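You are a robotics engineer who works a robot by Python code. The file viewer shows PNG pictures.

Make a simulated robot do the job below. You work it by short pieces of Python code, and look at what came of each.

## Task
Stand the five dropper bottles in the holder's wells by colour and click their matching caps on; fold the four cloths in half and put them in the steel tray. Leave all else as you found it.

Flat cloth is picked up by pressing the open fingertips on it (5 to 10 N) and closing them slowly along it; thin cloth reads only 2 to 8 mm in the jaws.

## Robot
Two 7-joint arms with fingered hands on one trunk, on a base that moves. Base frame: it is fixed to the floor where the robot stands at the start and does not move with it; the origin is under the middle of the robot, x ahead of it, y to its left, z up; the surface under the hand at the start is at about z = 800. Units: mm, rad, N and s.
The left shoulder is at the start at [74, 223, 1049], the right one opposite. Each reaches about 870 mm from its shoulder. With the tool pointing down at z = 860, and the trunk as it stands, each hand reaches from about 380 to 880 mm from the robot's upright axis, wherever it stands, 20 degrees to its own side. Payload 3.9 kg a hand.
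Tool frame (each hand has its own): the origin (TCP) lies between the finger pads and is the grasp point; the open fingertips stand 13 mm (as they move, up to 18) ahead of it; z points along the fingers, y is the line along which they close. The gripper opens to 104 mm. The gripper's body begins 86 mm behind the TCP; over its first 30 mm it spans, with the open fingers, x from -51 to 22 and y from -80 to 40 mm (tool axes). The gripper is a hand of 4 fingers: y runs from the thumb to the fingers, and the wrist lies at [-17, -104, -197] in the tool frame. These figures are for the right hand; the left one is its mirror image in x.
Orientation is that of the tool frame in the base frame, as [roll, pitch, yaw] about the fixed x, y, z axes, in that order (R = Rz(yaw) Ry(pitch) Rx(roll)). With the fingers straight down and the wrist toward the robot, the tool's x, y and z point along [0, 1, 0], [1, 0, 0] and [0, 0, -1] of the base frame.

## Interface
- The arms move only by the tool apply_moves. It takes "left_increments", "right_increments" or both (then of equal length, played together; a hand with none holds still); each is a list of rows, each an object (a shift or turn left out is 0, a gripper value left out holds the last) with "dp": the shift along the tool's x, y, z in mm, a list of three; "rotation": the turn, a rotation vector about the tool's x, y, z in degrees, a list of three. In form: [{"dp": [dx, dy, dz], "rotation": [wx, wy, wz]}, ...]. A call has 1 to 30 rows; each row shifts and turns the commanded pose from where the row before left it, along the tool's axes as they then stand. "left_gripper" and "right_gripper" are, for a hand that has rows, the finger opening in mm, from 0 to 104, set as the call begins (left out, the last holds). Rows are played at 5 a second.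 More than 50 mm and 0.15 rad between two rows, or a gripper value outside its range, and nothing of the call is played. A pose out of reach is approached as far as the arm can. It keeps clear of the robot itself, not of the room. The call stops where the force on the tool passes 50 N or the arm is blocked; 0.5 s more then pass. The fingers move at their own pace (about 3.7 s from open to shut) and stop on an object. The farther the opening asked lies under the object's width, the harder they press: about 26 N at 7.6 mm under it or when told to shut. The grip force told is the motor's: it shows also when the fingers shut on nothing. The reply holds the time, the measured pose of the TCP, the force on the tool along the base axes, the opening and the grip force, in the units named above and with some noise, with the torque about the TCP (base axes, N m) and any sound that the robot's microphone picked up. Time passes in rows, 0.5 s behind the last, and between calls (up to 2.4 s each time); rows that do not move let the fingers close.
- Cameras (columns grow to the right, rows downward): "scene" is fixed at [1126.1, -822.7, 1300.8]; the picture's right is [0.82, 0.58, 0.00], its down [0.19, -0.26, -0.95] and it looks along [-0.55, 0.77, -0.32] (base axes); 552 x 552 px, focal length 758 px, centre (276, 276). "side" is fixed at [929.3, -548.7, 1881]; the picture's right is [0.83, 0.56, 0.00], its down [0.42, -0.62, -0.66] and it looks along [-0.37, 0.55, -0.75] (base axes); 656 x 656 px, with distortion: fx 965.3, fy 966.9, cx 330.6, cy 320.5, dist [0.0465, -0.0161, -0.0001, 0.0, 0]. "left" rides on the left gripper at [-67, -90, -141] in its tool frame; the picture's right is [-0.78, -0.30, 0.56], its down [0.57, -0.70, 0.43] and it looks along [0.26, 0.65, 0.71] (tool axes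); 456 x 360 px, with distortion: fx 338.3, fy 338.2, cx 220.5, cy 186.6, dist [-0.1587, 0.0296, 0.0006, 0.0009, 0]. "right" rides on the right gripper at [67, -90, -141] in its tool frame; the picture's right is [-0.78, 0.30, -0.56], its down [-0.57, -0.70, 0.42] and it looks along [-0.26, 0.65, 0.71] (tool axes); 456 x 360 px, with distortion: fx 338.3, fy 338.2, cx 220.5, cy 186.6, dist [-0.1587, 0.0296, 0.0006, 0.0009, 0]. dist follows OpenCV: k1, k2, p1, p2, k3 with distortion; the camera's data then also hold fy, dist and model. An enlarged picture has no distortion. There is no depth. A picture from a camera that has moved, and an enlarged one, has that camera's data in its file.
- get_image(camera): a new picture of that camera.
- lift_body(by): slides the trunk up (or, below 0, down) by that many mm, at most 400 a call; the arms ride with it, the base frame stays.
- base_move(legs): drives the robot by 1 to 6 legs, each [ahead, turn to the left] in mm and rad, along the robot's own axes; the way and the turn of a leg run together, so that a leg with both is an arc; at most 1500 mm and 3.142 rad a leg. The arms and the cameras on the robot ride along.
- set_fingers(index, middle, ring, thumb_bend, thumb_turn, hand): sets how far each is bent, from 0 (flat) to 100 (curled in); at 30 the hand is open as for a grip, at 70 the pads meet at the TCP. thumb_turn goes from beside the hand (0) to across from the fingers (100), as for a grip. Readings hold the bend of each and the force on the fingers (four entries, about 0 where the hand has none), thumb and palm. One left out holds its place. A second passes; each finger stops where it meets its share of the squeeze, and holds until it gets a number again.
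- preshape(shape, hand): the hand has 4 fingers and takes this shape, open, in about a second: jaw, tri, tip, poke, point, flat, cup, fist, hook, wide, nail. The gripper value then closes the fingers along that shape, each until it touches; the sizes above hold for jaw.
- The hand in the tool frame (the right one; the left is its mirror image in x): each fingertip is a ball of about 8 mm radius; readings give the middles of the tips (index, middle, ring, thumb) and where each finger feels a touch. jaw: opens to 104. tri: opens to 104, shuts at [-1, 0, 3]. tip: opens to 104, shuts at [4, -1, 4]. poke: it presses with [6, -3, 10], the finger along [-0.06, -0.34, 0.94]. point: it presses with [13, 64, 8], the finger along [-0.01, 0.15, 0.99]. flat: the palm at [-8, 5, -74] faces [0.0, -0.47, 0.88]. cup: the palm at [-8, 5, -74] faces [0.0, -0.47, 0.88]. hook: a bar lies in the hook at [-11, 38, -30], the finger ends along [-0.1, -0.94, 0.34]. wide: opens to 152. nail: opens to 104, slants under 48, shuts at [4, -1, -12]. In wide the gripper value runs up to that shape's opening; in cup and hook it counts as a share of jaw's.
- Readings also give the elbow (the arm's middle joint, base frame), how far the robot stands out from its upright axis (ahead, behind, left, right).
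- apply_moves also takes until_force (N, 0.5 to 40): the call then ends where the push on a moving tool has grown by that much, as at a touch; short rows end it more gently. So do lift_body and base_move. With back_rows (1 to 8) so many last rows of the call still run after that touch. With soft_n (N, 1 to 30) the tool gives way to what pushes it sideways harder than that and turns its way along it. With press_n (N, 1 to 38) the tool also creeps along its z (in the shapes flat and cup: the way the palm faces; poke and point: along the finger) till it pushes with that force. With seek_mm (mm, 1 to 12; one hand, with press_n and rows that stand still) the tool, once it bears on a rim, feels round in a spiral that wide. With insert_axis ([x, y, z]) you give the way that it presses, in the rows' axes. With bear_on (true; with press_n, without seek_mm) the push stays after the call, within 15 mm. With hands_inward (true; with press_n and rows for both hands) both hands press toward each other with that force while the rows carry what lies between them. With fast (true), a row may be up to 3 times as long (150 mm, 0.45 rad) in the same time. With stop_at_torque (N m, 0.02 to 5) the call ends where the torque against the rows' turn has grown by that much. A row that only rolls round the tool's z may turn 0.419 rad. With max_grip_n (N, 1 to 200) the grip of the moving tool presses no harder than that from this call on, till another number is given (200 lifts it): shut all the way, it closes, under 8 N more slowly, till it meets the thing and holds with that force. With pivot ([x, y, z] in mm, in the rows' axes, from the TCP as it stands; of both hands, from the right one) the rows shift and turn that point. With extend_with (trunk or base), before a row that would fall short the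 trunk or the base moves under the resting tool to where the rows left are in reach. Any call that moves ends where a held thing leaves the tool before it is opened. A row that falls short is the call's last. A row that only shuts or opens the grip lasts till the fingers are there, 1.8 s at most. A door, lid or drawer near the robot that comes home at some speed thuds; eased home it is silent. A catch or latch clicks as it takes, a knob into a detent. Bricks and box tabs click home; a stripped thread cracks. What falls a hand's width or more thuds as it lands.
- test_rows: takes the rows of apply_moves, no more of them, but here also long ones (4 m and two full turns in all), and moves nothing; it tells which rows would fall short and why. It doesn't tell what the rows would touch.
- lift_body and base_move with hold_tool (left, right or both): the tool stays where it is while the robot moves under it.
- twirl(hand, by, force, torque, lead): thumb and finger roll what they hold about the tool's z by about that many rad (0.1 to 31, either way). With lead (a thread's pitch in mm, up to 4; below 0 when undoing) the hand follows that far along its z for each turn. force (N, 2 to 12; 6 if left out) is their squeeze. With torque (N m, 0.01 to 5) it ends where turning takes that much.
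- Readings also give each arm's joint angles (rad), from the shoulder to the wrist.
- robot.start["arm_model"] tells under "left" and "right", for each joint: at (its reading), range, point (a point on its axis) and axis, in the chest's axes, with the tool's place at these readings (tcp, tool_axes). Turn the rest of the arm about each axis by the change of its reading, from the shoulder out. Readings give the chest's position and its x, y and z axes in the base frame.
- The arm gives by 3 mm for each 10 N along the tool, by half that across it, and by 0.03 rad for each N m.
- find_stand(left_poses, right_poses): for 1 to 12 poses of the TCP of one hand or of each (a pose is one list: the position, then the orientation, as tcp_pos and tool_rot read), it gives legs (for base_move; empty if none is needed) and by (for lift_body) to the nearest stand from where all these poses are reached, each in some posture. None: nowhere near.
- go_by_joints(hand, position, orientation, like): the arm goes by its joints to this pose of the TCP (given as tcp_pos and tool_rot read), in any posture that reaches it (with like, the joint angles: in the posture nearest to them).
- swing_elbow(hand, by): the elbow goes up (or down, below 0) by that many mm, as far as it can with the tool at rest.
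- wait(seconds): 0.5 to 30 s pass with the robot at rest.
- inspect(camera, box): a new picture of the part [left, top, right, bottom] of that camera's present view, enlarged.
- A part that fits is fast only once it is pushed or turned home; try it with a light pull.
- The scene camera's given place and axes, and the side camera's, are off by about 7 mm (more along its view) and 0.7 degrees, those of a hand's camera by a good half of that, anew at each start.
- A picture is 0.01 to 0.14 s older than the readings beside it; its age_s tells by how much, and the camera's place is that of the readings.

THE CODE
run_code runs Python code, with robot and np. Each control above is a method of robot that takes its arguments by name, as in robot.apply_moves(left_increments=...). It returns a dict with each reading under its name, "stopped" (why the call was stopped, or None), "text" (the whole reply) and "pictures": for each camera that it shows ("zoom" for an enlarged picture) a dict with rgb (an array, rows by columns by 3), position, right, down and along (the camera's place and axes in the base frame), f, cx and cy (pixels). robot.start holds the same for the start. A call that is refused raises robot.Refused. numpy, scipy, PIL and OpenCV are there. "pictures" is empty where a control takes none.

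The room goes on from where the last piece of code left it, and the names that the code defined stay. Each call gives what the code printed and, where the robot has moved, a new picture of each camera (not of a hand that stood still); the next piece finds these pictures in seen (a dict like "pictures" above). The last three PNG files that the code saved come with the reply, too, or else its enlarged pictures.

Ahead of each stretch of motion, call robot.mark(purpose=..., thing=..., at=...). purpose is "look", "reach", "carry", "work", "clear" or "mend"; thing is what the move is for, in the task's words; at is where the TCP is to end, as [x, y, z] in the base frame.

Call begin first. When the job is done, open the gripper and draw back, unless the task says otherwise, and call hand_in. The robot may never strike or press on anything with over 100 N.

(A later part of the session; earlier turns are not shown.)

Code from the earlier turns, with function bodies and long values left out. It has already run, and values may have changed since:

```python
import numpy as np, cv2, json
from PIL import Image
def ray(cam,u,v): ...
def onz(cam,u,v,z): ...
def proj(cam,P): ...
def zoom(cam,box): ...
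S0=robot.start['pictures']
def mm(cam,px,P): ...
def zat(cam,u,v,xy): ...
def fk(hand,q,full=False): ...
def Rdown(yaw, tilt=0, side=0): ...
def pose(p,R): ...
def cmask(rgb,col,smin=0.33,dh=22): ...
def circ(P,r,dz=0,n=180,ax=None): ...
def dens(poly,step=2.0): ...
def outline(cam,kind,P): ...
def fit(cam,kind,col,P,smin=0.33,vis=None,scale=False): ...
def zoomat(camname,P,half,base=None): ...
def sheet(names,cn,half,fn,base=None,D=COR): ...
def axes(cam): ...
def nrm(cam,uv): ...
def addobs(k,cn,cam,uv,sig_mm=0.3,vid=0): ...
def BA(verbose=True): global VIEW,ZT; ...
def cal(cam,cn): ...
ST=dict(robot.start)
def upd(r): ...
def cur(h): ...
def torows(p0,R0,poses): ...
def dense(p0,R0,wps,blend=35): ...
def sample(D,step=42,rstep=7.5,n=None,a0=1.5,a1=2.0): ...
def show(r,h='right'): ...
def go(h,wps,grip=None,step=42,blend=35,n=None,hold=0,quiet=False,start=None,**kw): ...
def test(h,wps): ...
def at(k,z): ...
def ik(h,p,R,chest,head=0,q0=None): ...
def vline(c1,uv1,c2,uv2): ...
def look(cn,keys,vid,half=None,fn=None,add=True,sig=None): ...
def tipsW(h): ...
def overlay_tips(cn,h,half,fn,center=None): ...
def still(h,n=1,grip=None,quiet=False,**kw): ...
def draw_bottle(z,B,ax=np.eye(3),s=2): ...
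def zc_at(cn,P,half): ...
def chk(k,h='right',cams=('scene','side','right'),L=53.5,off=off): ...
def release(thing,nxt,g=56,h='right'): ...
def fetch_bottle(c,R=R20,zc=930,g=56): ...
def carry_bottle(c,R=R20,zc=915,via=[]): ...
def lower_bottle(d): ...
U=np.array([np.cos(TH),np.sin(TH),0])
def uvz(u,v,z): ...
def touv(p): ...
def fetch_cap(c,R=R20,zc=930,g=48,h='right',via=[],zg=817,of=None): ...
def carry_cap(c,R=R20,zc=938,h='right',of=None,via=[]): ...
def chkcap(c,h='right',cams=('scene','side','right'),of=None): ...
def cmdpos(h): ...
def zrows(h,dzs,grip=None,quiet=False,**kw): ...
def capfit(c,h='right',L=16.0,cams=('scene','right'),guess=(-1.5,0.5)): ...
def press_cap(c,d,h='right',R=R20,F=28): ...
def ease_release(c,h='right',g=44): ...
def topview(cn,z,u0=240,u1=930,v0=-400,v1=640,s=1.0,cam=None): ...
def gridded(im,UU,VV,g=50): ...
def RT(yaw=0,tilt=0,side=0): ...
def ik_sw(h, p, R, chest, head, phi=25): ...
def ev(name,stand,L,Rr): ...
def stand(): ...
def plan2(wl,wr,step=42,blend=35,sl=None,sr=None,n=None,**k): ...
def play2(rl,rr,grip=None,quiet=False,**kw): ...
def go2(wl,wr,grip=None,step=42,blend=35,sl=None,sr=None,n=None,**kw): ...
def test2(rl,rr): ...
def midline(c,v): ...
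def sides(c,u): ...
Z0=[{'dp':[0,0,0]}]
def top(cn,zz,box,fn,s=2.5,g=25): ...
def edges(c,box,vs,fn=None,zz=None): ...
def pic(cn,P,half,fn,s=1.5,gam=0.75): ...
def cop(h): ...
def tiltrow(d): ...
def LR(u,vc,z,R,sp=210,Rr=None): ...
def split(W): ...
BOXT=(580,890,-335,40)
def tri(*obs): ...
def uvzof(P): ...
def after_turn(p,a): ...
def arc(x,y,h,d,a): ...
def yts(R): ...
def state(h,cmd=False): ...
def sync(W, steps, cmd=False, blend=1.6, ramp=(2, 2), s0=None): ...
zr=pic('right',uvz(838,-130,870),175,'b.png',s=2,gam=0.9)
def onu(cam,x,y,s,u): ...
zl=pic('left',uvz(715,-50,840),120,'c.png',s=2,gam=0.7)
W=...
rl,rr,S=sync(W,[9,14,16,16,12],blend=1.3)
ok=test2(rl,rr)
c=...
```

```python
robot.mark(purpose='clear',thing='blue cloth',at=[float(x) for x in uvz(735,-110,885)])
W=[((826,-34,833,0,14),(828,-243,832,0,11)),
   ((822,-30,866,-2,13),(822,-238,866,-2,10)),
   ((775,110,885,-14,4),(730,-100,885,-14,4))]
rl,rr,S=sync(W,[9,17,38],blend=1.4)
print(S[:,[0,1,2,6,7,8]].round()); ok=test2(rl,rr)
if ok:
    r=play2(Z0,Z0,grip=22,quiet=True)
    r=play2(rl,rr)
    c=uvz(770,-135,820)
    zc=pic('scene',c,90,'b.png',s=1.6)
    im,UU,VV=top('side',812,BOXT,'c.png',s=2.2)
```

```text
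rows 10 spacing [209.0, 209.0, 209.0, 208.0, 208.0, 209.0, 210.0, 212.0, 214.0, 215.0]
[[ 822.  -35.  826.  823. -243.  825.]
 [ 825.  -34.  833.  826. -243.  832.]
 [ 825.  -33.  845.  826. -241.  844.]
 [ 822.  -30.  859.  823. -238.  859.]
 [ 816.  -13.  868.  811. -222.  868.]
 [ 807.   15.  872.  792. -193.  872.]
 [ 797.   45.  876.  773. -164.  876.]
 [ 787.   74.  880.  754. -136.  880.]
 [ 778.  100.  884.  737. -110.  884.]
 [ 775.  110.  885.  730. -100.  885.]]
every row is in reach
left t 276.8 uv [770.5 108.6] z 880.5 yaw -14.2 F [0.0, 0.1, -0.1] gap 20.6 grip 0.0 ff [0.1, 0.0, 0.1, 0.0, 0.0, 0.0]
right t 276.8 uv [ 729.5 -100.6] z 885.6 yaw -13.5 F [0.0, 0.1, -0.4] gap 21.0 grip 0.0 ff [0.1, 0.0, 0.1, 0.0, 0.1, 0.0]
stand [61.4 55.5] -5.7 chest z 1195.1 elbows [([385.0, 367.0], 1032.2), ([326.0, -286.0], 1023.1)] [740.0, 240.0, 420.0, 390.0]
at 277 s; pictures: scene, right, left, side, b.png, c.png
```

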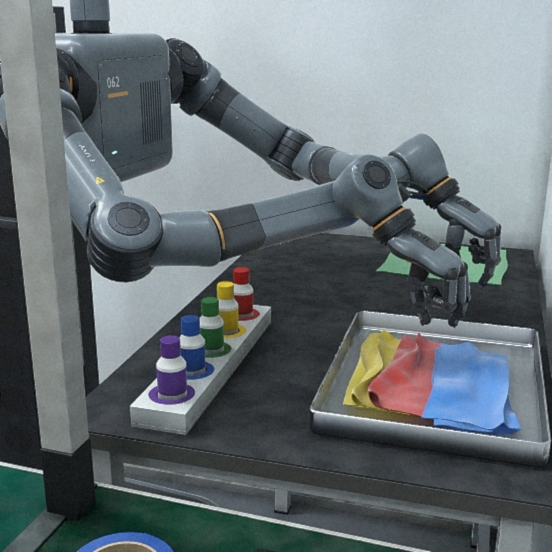

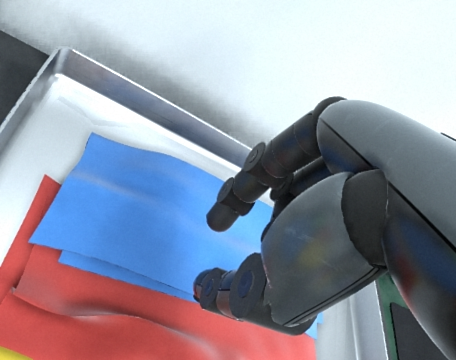

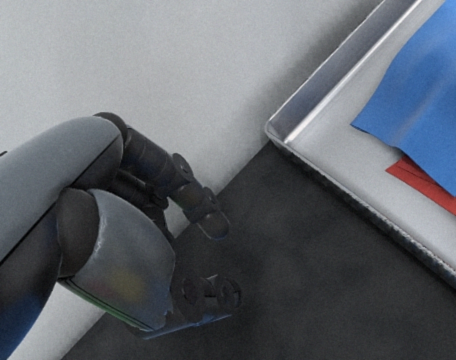

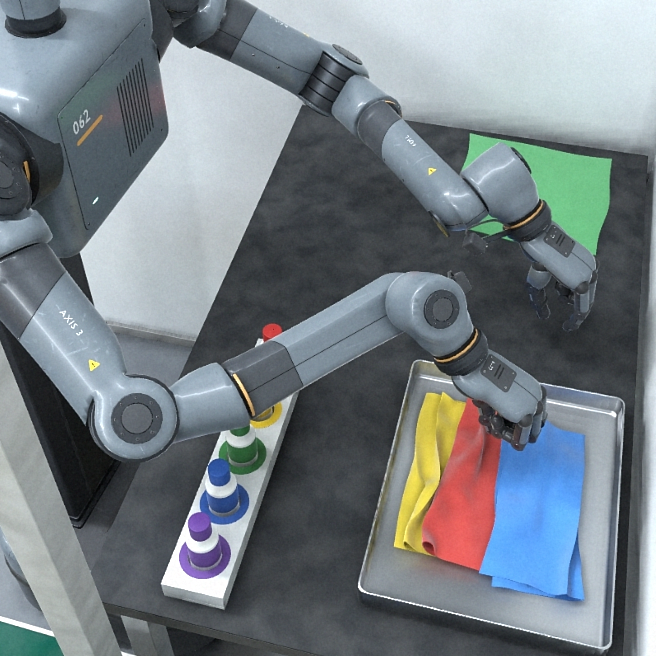

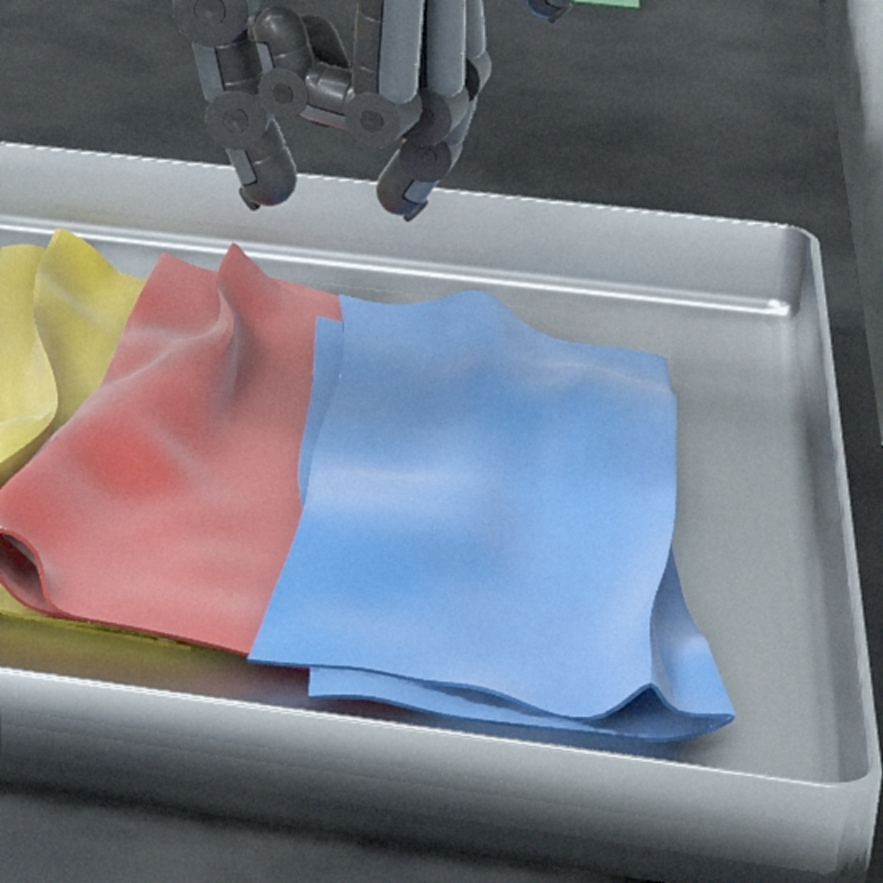

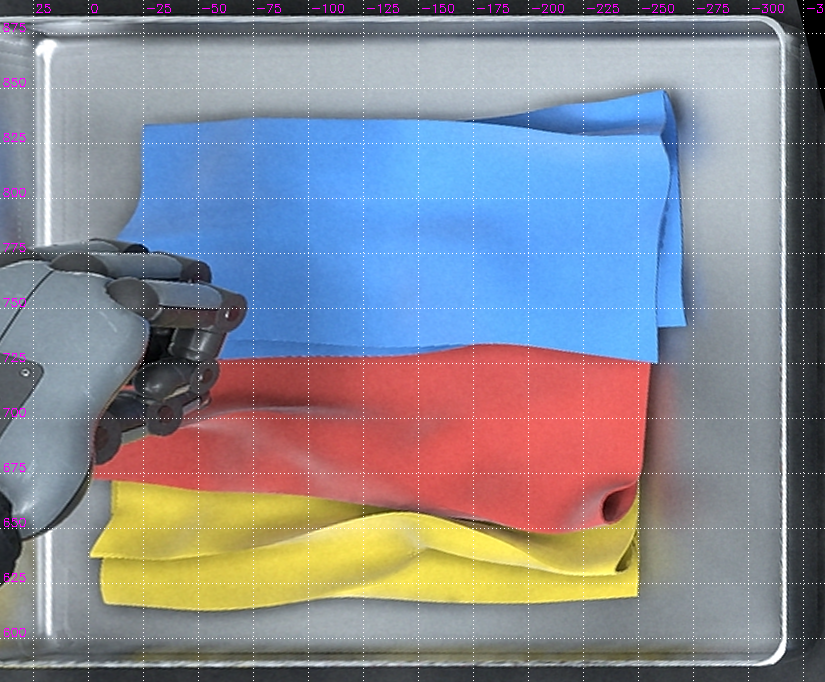

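```python
BOXG=(560,860,315,615)
im,UU,VV=topview('side',802,*BOXG,2.5,cal(S0['side'],'side'))
m=cmask(im,'green',0.3)
for v in (345,355,365,400,460,520,540,550,570,580):
    s=UU[m&(np.abs(VV-v)<0.5)]; print(v,np.round([s.min(),s.max(),(s.min()+s.max())/2],1) if len(s) else None)
for u in (590,670,700,730,820):
    s=VV[m&(np.abs(UU-u)<0.5)]; print('u',u,s.min().round(1),s.max().round(1))
Image.fromarray(gridded(im,UU,VV,25)).save('a.png')
robot.mark(purpose='reach',thing='green cloth',at=[float(x) for x in uvz(701,354,813)])
r=upd(robot.base_move(legs=[[15,0.485]])); print(r['stopped']); stand()
print(state('left').round(1),state('right').round(1))
```

```text
345 [610.4 827.2 718.8]
355 [573.2 827.2 700.2]
365 [574.8 827.6 701.2]
400 [580.4 830.4 705.4]
460 [583.2 839.2 711.2]
520 [619.6 837.2 728.4]
540 [614.4 836.8 725.6]
550 [612. 836. 724.]
570 [605.6 836.8 721.2]
580 [603.2 836.8 720. ]
u 590 347.4 510.6
u 670 337.8 595.8
u 700 334.2 593.0
u 730 331.8 589.0
u 820 333.8 585.8
None
stand [83.6 61.6] 22.1 chest z 1195.0 elbows [([219.0, 482.0], 1031.9), ([470.0, -121.0], 1023.0)] [740.0, 240.0, 420.0, 390.0]
[685.1 435.  885.1  13.5   4.1   0.1] [741.7 229.  885.9  13.9   4.    0.4]
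at 279 s; pictures: scene, right, left, side, a.png
```

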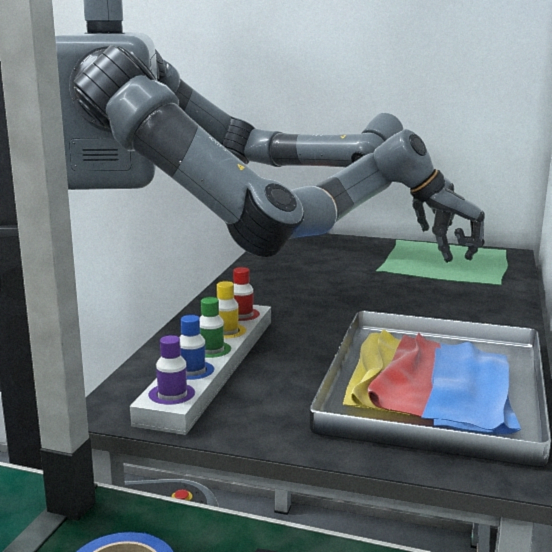

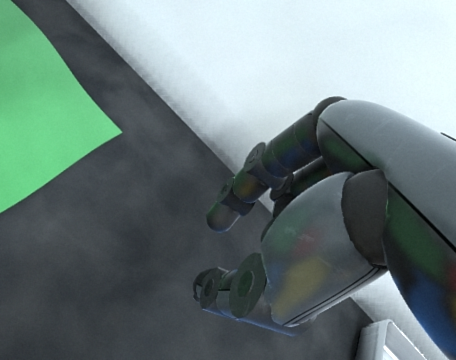

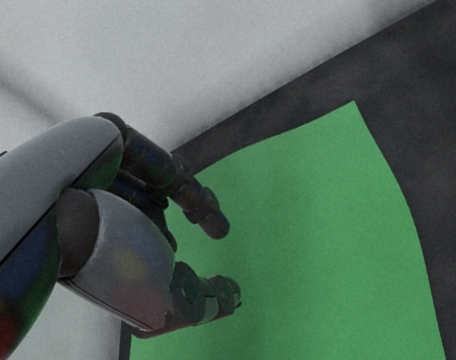

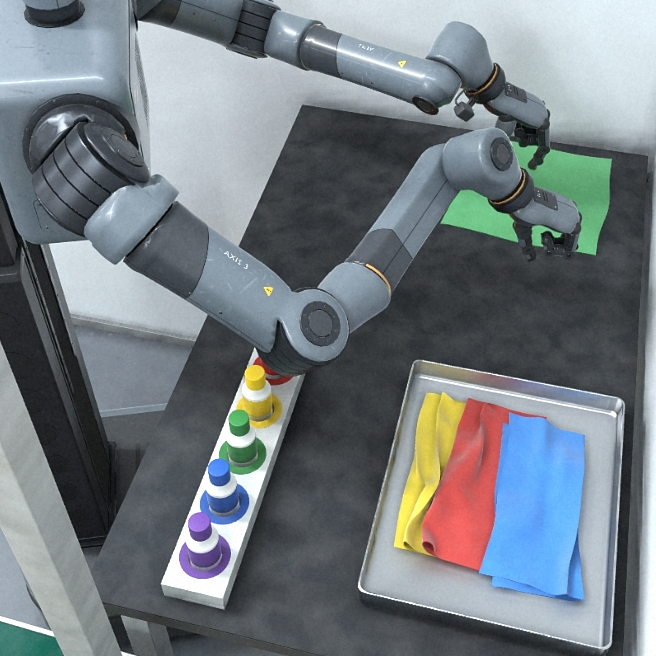

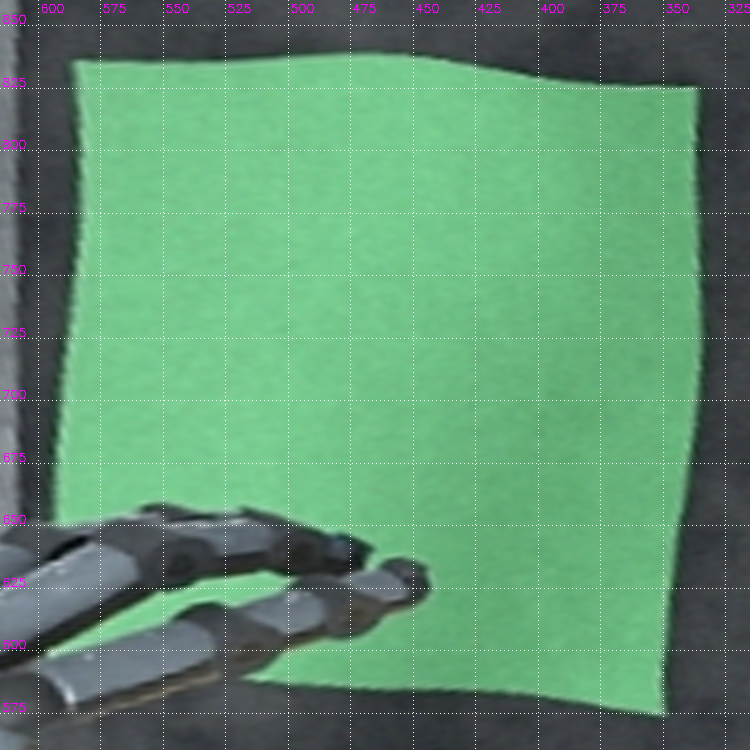

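```python
W=[((708,530,868,8,1),(704,345,858,2,0)),
   ((712,545,846,7,-0.7),(700,353,818,0,-0.8))]
rl,rr,S=sync(W,[30,16],blend=1.6)
print(S[:,[0,1,2,6,7,8]].round()); ok=test2(rl,rr)
if ok:
    r=upd(robot.apply_moves(left_increments=rl,right_increments=rr,left_gripper=52,right_gripper=44)); print(r['stopped']); stand()
    print(state('left').round(1),state('right').round(1))
    overlay_tips('side','right',40,'a.png')
    overlay_tips('scene','right',46,'b.png')
```

```text
rows 9 spacing [211.0, 205.0, 198.0, 192.0, 188.0, 187.0, 190.0, 193.0, 194.0]
[[687. 441. 884. 739. 237. 884.]
 [691. 459. 881. 732. 258. 879.]
 [696. 480. 877. 724. 284. 873.]
 [701. 501. 873. 715. 310. 866.]
 [706. 521. 869. 708. 334. 860.]
 [709. 533. 863. 703. 346. 849.]
 [710. 539. 855. 702. 350. 834.]
 [712. 543. 848. 700. 352. 822.]
 [712. 545. 846. 700. 353. 818.]]
every row is in reach
None
stand [83.7 61.7] 22.1 chest z 1195.2 elbows [([260.0, 476.0], 1069.0), ([437.0, 28.0], 1040.1)] [820.0, 240.0, 390.0, 290.0]
[711.9 545.7 845.7   7.1  -0.5  -0.1] [699.5 353.8 817.7   0.   -0.8   0. ]
at 281 s; pictures: scene, right, left, side, a.png, b.png
```

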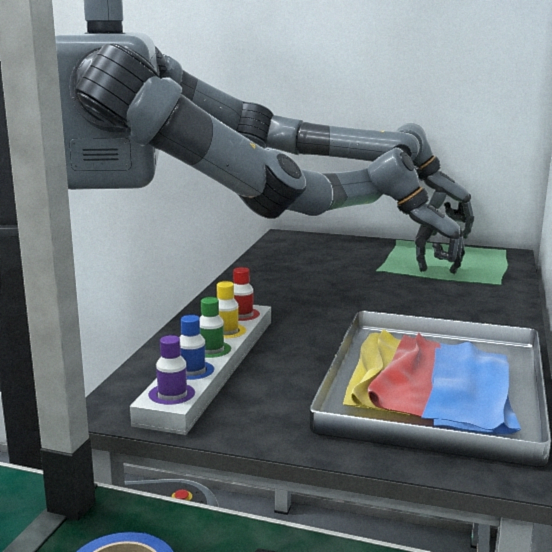

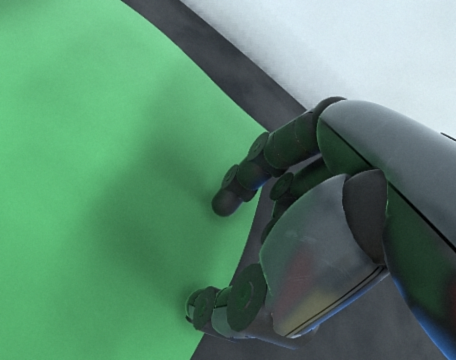

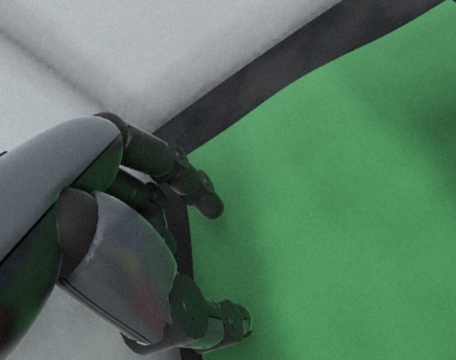

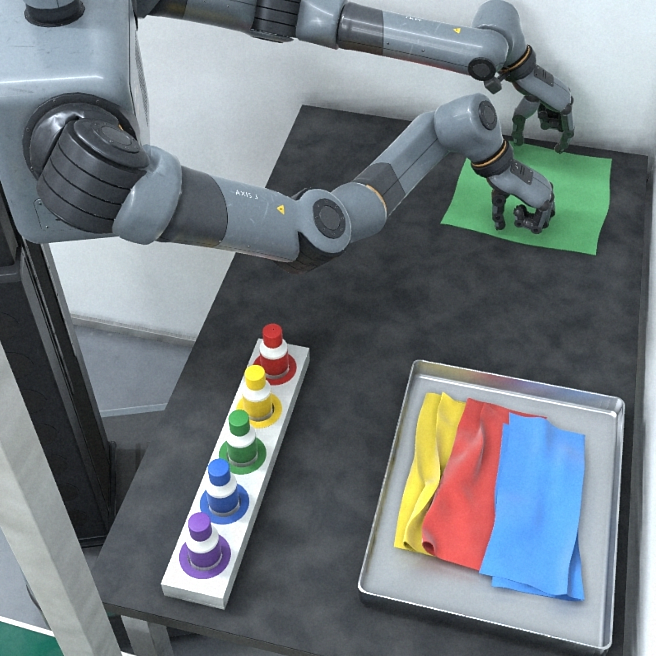

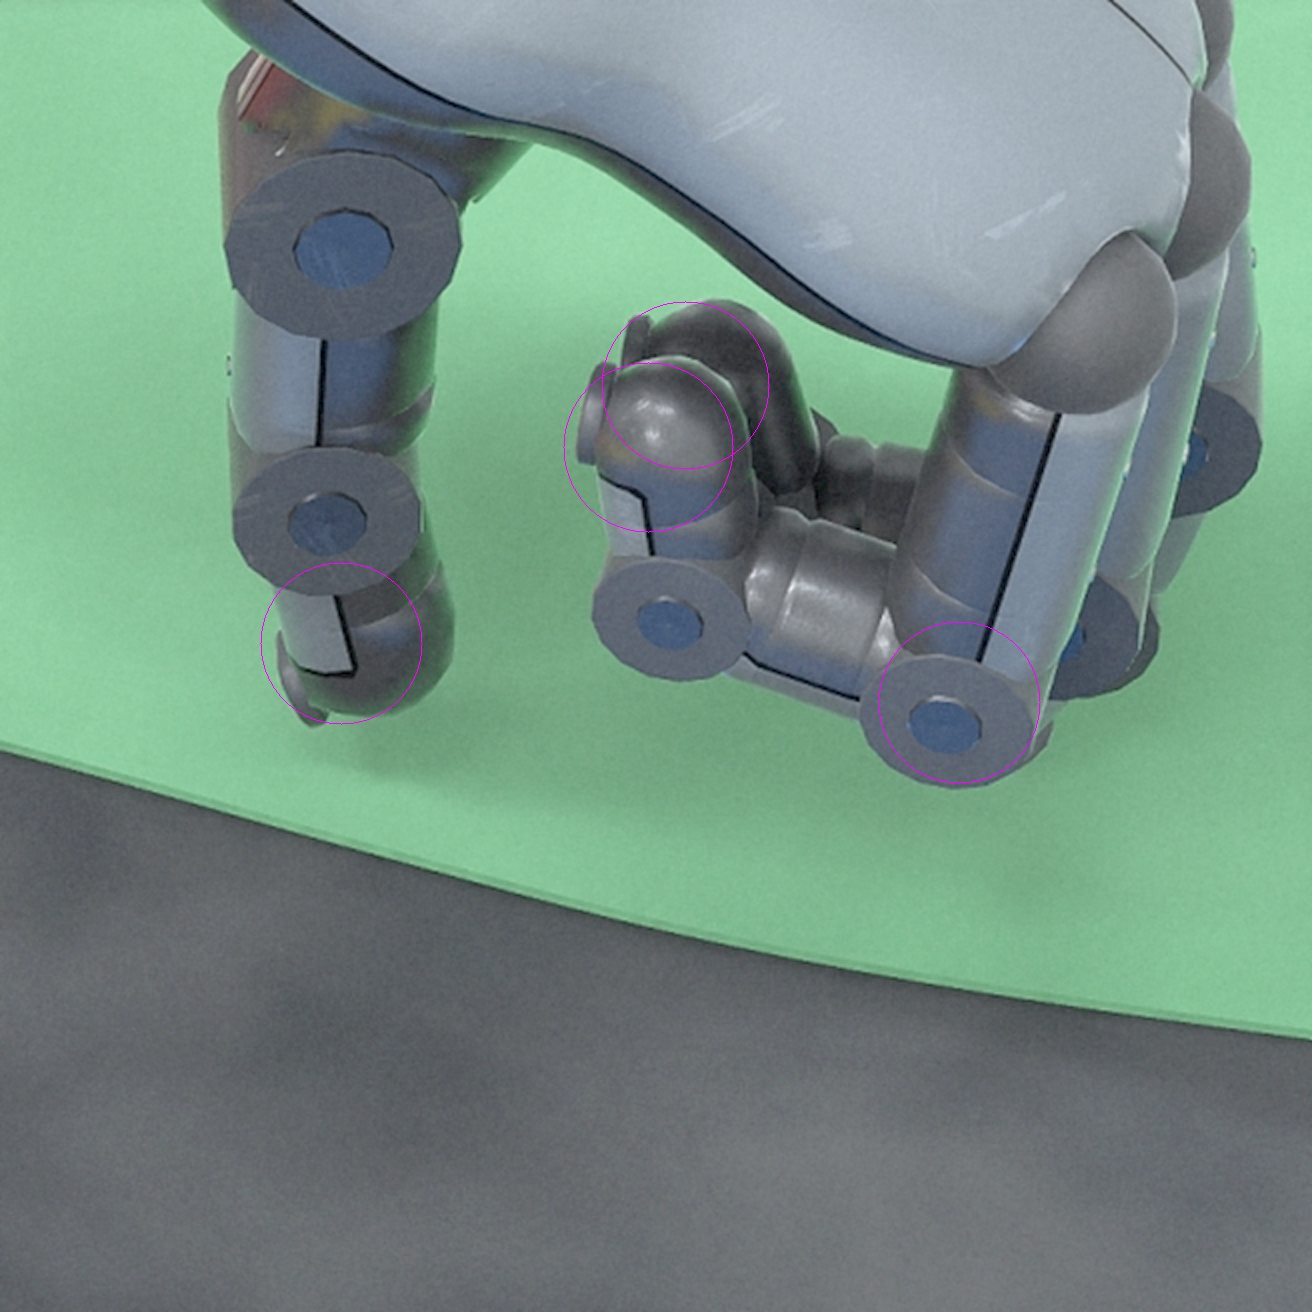

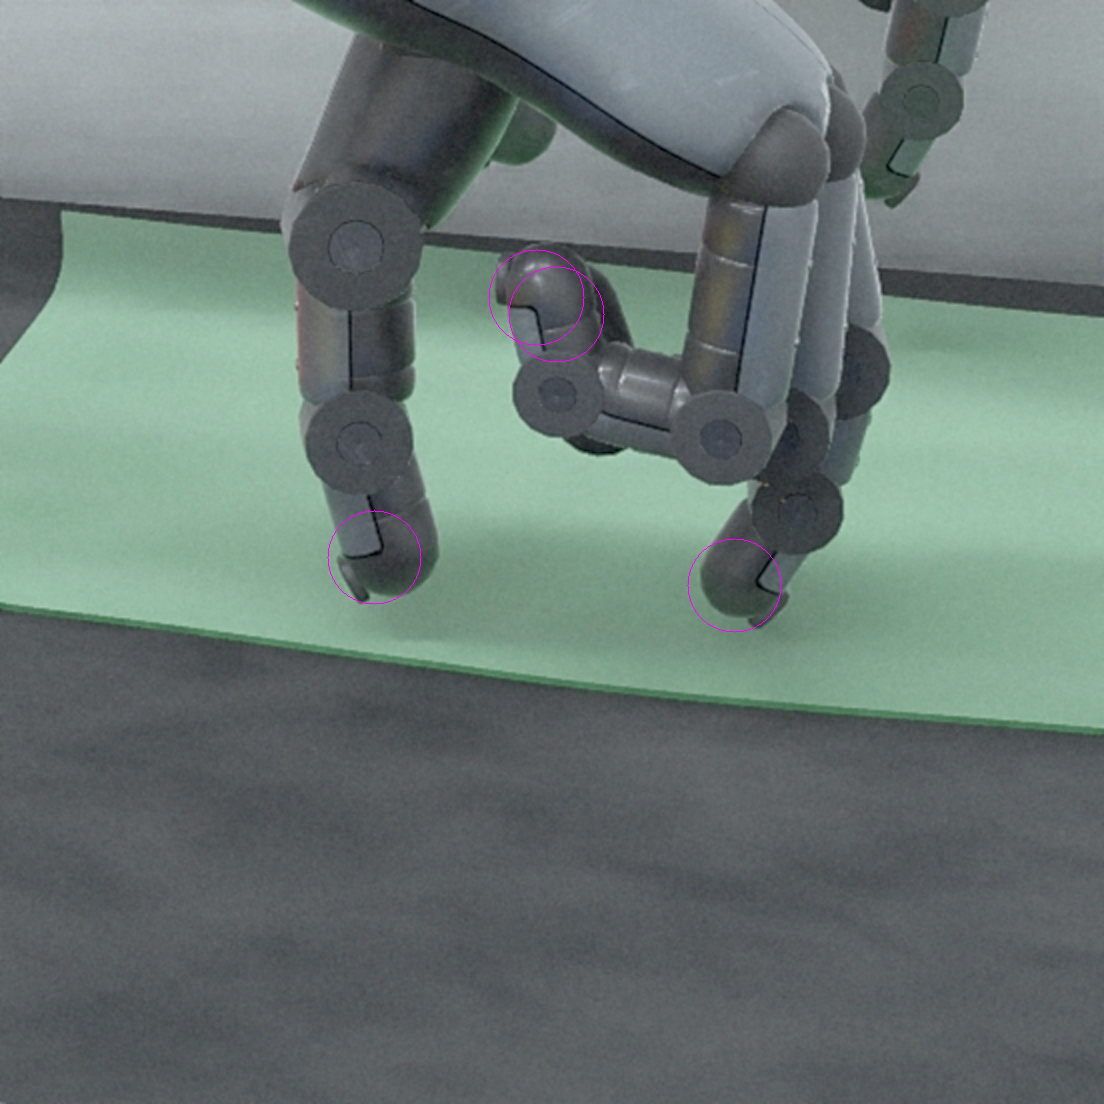

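```python
def press_level(h,N=11,first=None):
    upd(robot.apply_moves(**{h+'_increments':(first or Z0)+Z0*2},press_n=N)); print(cop(h),state(h).round(1),ST[h+'_wrist_force'])
    d=0.55; last=0
    for k in range(4):
        c=cop(h)
        if -14<c<20: return True
        s=np.sign(c)
        if last and s!=last: d/=2
        last=s
        upd(robot.apply_moves(**{h+'_increments':tiltrow(s*d)+Z0*2},press_n=N)); print(cop(h),state(h).round(1),ST[h+'_wrist_force'])
    return -14<cop(h)<20
ok=press_level('right')
print(ST['right_fingertips'])
if ok:
    r=upd(robot.apply_moves(right_increments=Z0*2,right_gripper=0,press_n=11,max_grip_n=18)); show(r,'right')
    print(ST['right_fingertips'],cop('right'))
    pic('scene',uvz(700,400,810),70,'a.png',s=1.6)
    im,UU,VV=top('side',802,BOXG,'b.png',s=2.5)
    pic('right',cur('right')[0]+np.array([0,0,-3]),70,'c.png',s=1.5,gam=0.6)
```

```text
9.2 [699.6 354.5 812.5   0.1  -0.2   0.3] [0.0, -0.5, 11.3]
[[8.4, 27.4, 4.2], [-10.5, -4.0, -45.8], [-29.4, -6.6, -53.9], [-0.2, -31.2, 3.4]]
right t 283.8 tcp [534.2 572.8 810.8] yaw 20.1 z [-0.018, -0.003, -1.0] F [-2.1, -0.6, 3.4] gap 15.7 grip 18.1 | stop: stopped in row 2 (right hand): the held thing left the tool; the commanded pose is now the measured one
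   > right joints allow a turn about the tool's z of: [0.349, -1.571]
   > stopped in row 2 (right hand): the held thing left the tool; the commanded pose is now the measured one
[[6.9, 8.3, 2.4], [-10.9, -3.4, -48.9], [-30.3, -7.3, -55.4], [1.0, -9.4, 0.6]] -9.9
at 284 s; pictures: scene, right, side, a.png, b.png, c.png
```

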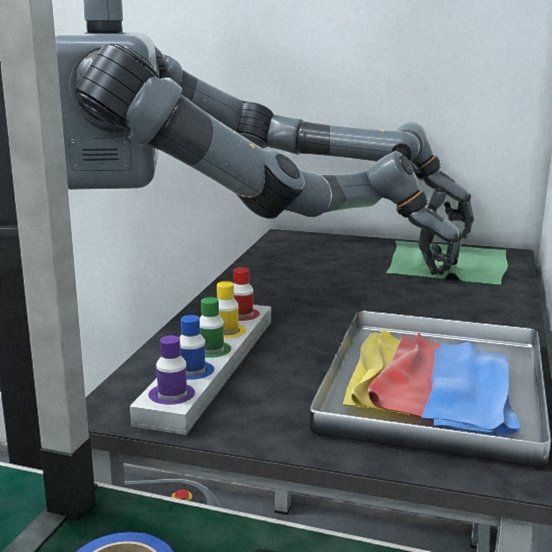

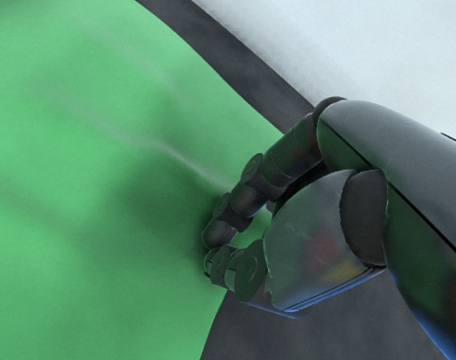

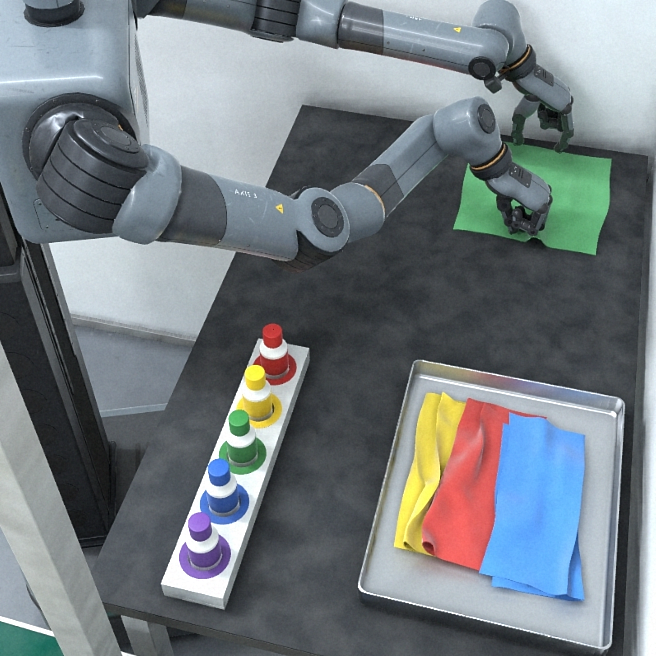

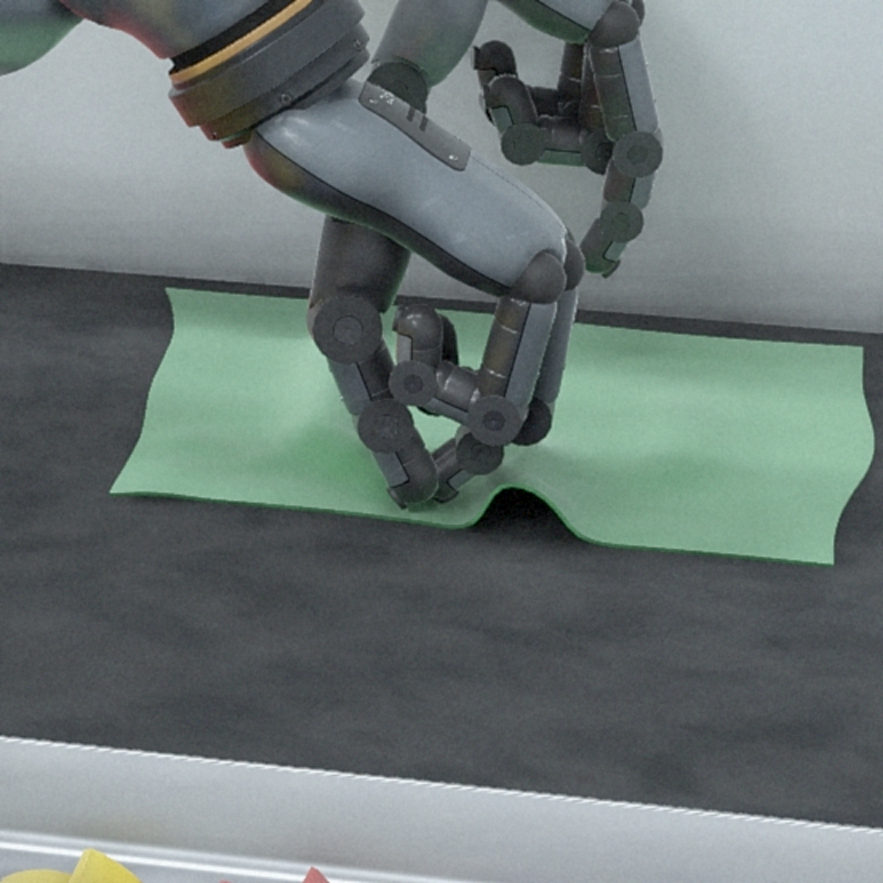

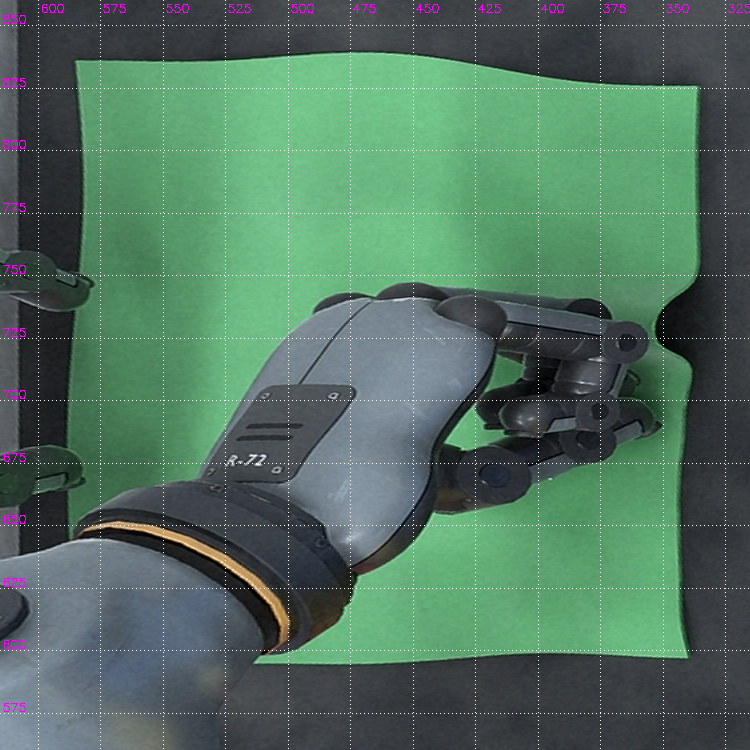

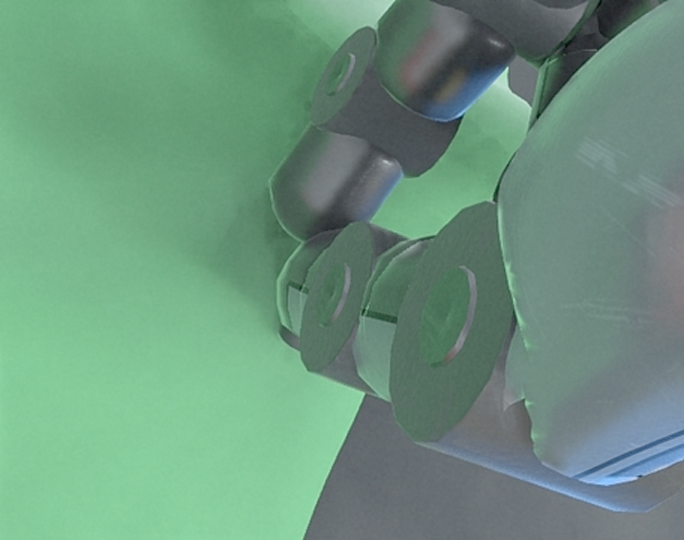

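```python
tgt=uvz(714,354,818)
robot.mark(purpose='mend',thing='green cloth',at=[float(x) for x in tgt])
r=go('right',[(uvz(700,354,822),RT(0,-0.8)),(uvz(706,354,836),RT(0,-1.0))],n=3,blend=4,quiet=True)
p0,R0=cur('right')
poses=[(uvz(u,354,z),RT(0,-1.1)) for u,z in [(709,839),(712,840),(714,840),(714,840),(714,839),(714,837),(714,833),(714,828),(714,823),(714,818)]]
r=upd(robot.apply_moves(right_increments=torows(p0,R0,poses),right_gripper=52)); print(r['stopped'],state('right').round(1),ST['right_fingertips'])
upd(robot.apply_moves(right_increments=Z0*3,press_n=12)); print(cop('right'),state('right').round(1),ST['right_wrist_force'],ST['right_fingertips'])
pic('scene',uvz(700,400,810),70,'a.png',s=1.6)
im,UU,VV=top('side',802,BOXG,'b.png',s=2.5)
```

```text
None [714.2 353.3 818.3   0.1  -1.    0.1] [[10.0, 33.4, 5.6], [-10.7, -3.6, -46.4], [-30.3, -7.2, -54.0], [0.2, -34.3, 3.2]]
24.9 [714.8 353.4 812.5   0.   -0.1   0.3] [1.0, -4.1, 12.0] [[9.9, 32.1, 3.8], [-10.7, -3.6, -46.4], [-30.3, -7.2, -54.0], [0.2, -34.3, 3.2]]
at 289 s; pictures: scene, right, side, a.png, b.png
```

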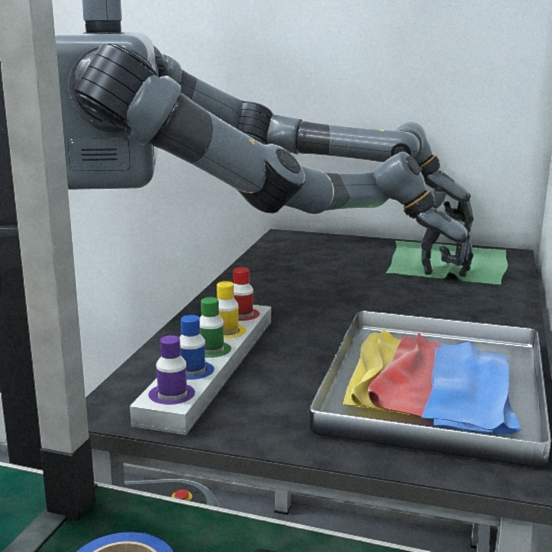

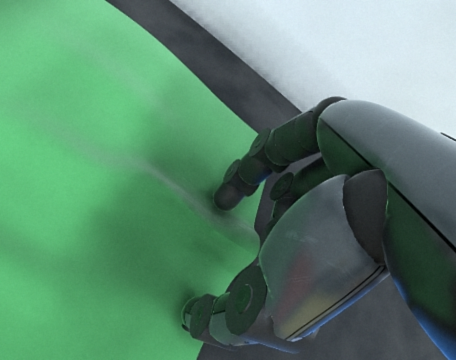

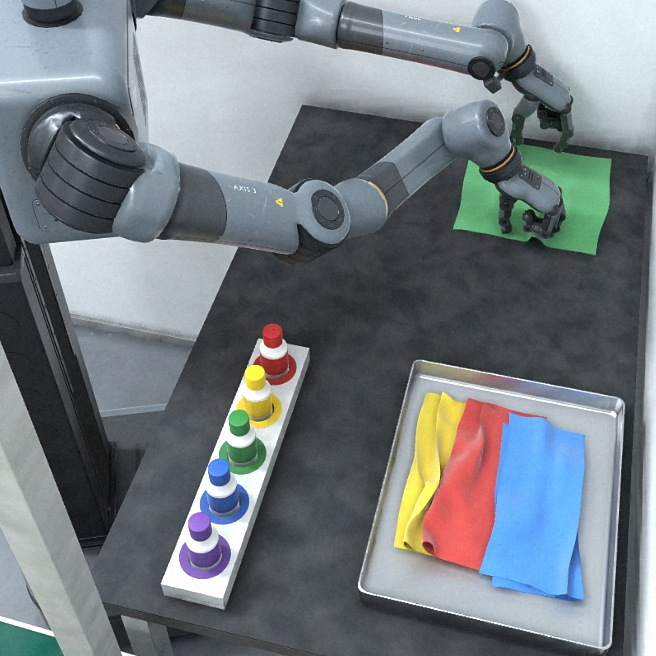

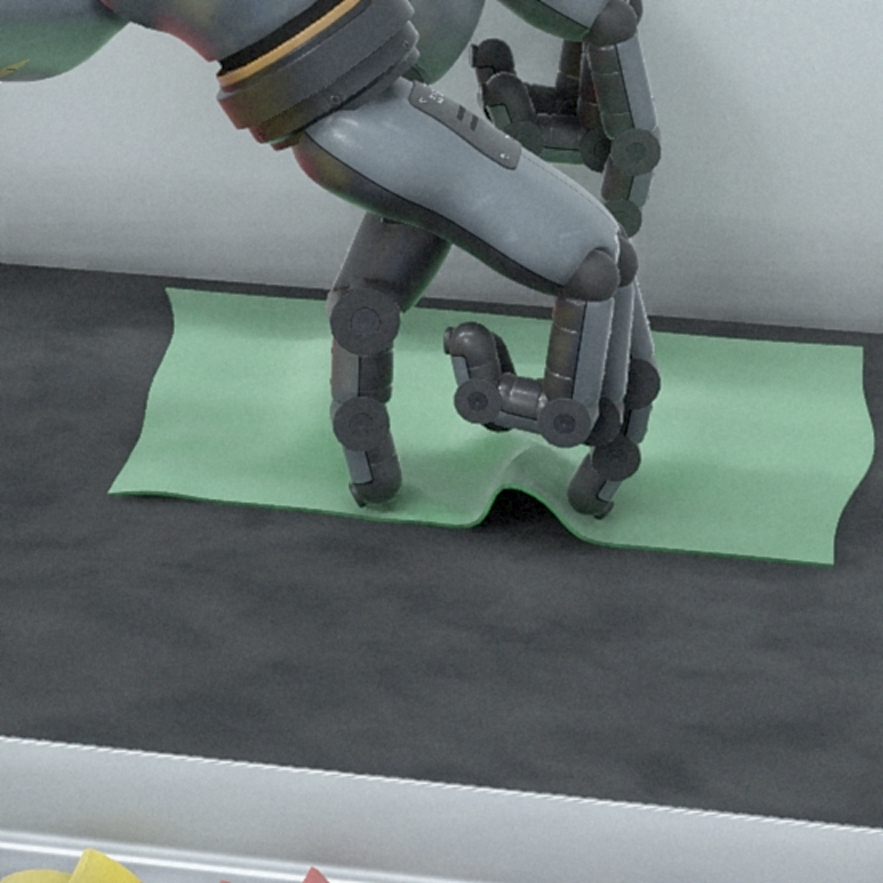

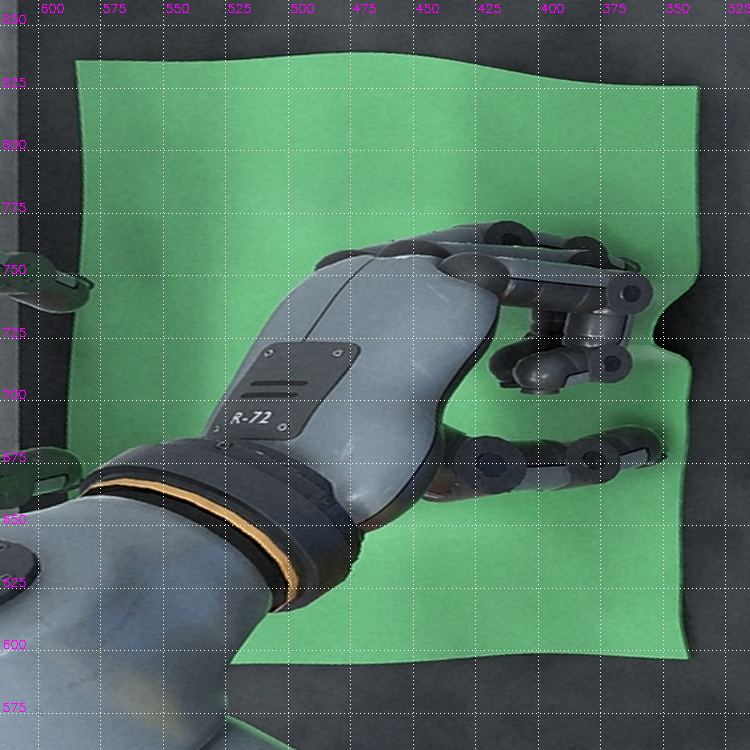

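```python
r=upd(robot.apply_moves(right_increments=Z0*2,right_gripper=0,press_n=12,max_grip_n=18)); show(r,'right')
print(ST['right_fingertips'],cop('right'))
pic('scene',uvz(700,400,810),70,'a.png',s=1.6)
im,UU,VV=top('side',802,BOXG,'b.png',s=2.5)
pic('right',cur('right')[0]+np.array([0,0,-3]),70,'c.png',s=1.5,gam=0.6)
```

```text
right t 291.8 tcp [551.4 577.7 809.5] yaw 20.0 z [-0.009, 0.001, -1.0] F [4.0, 1.4, 8.5] gap 22.0 grip 18.1 | stop: None
   > right joints allow a turn about the tool's z of: [0.175, -1.571]
[[8.4, 11.9, 1.0], [-10.6, -2.9, -52.1], [-30.7, -6.9, -61.1], [1.0, -5.5, -1.0]] 8.6
at 293 s; pictures: scene, right, side, a.png, b.png, c.png
```

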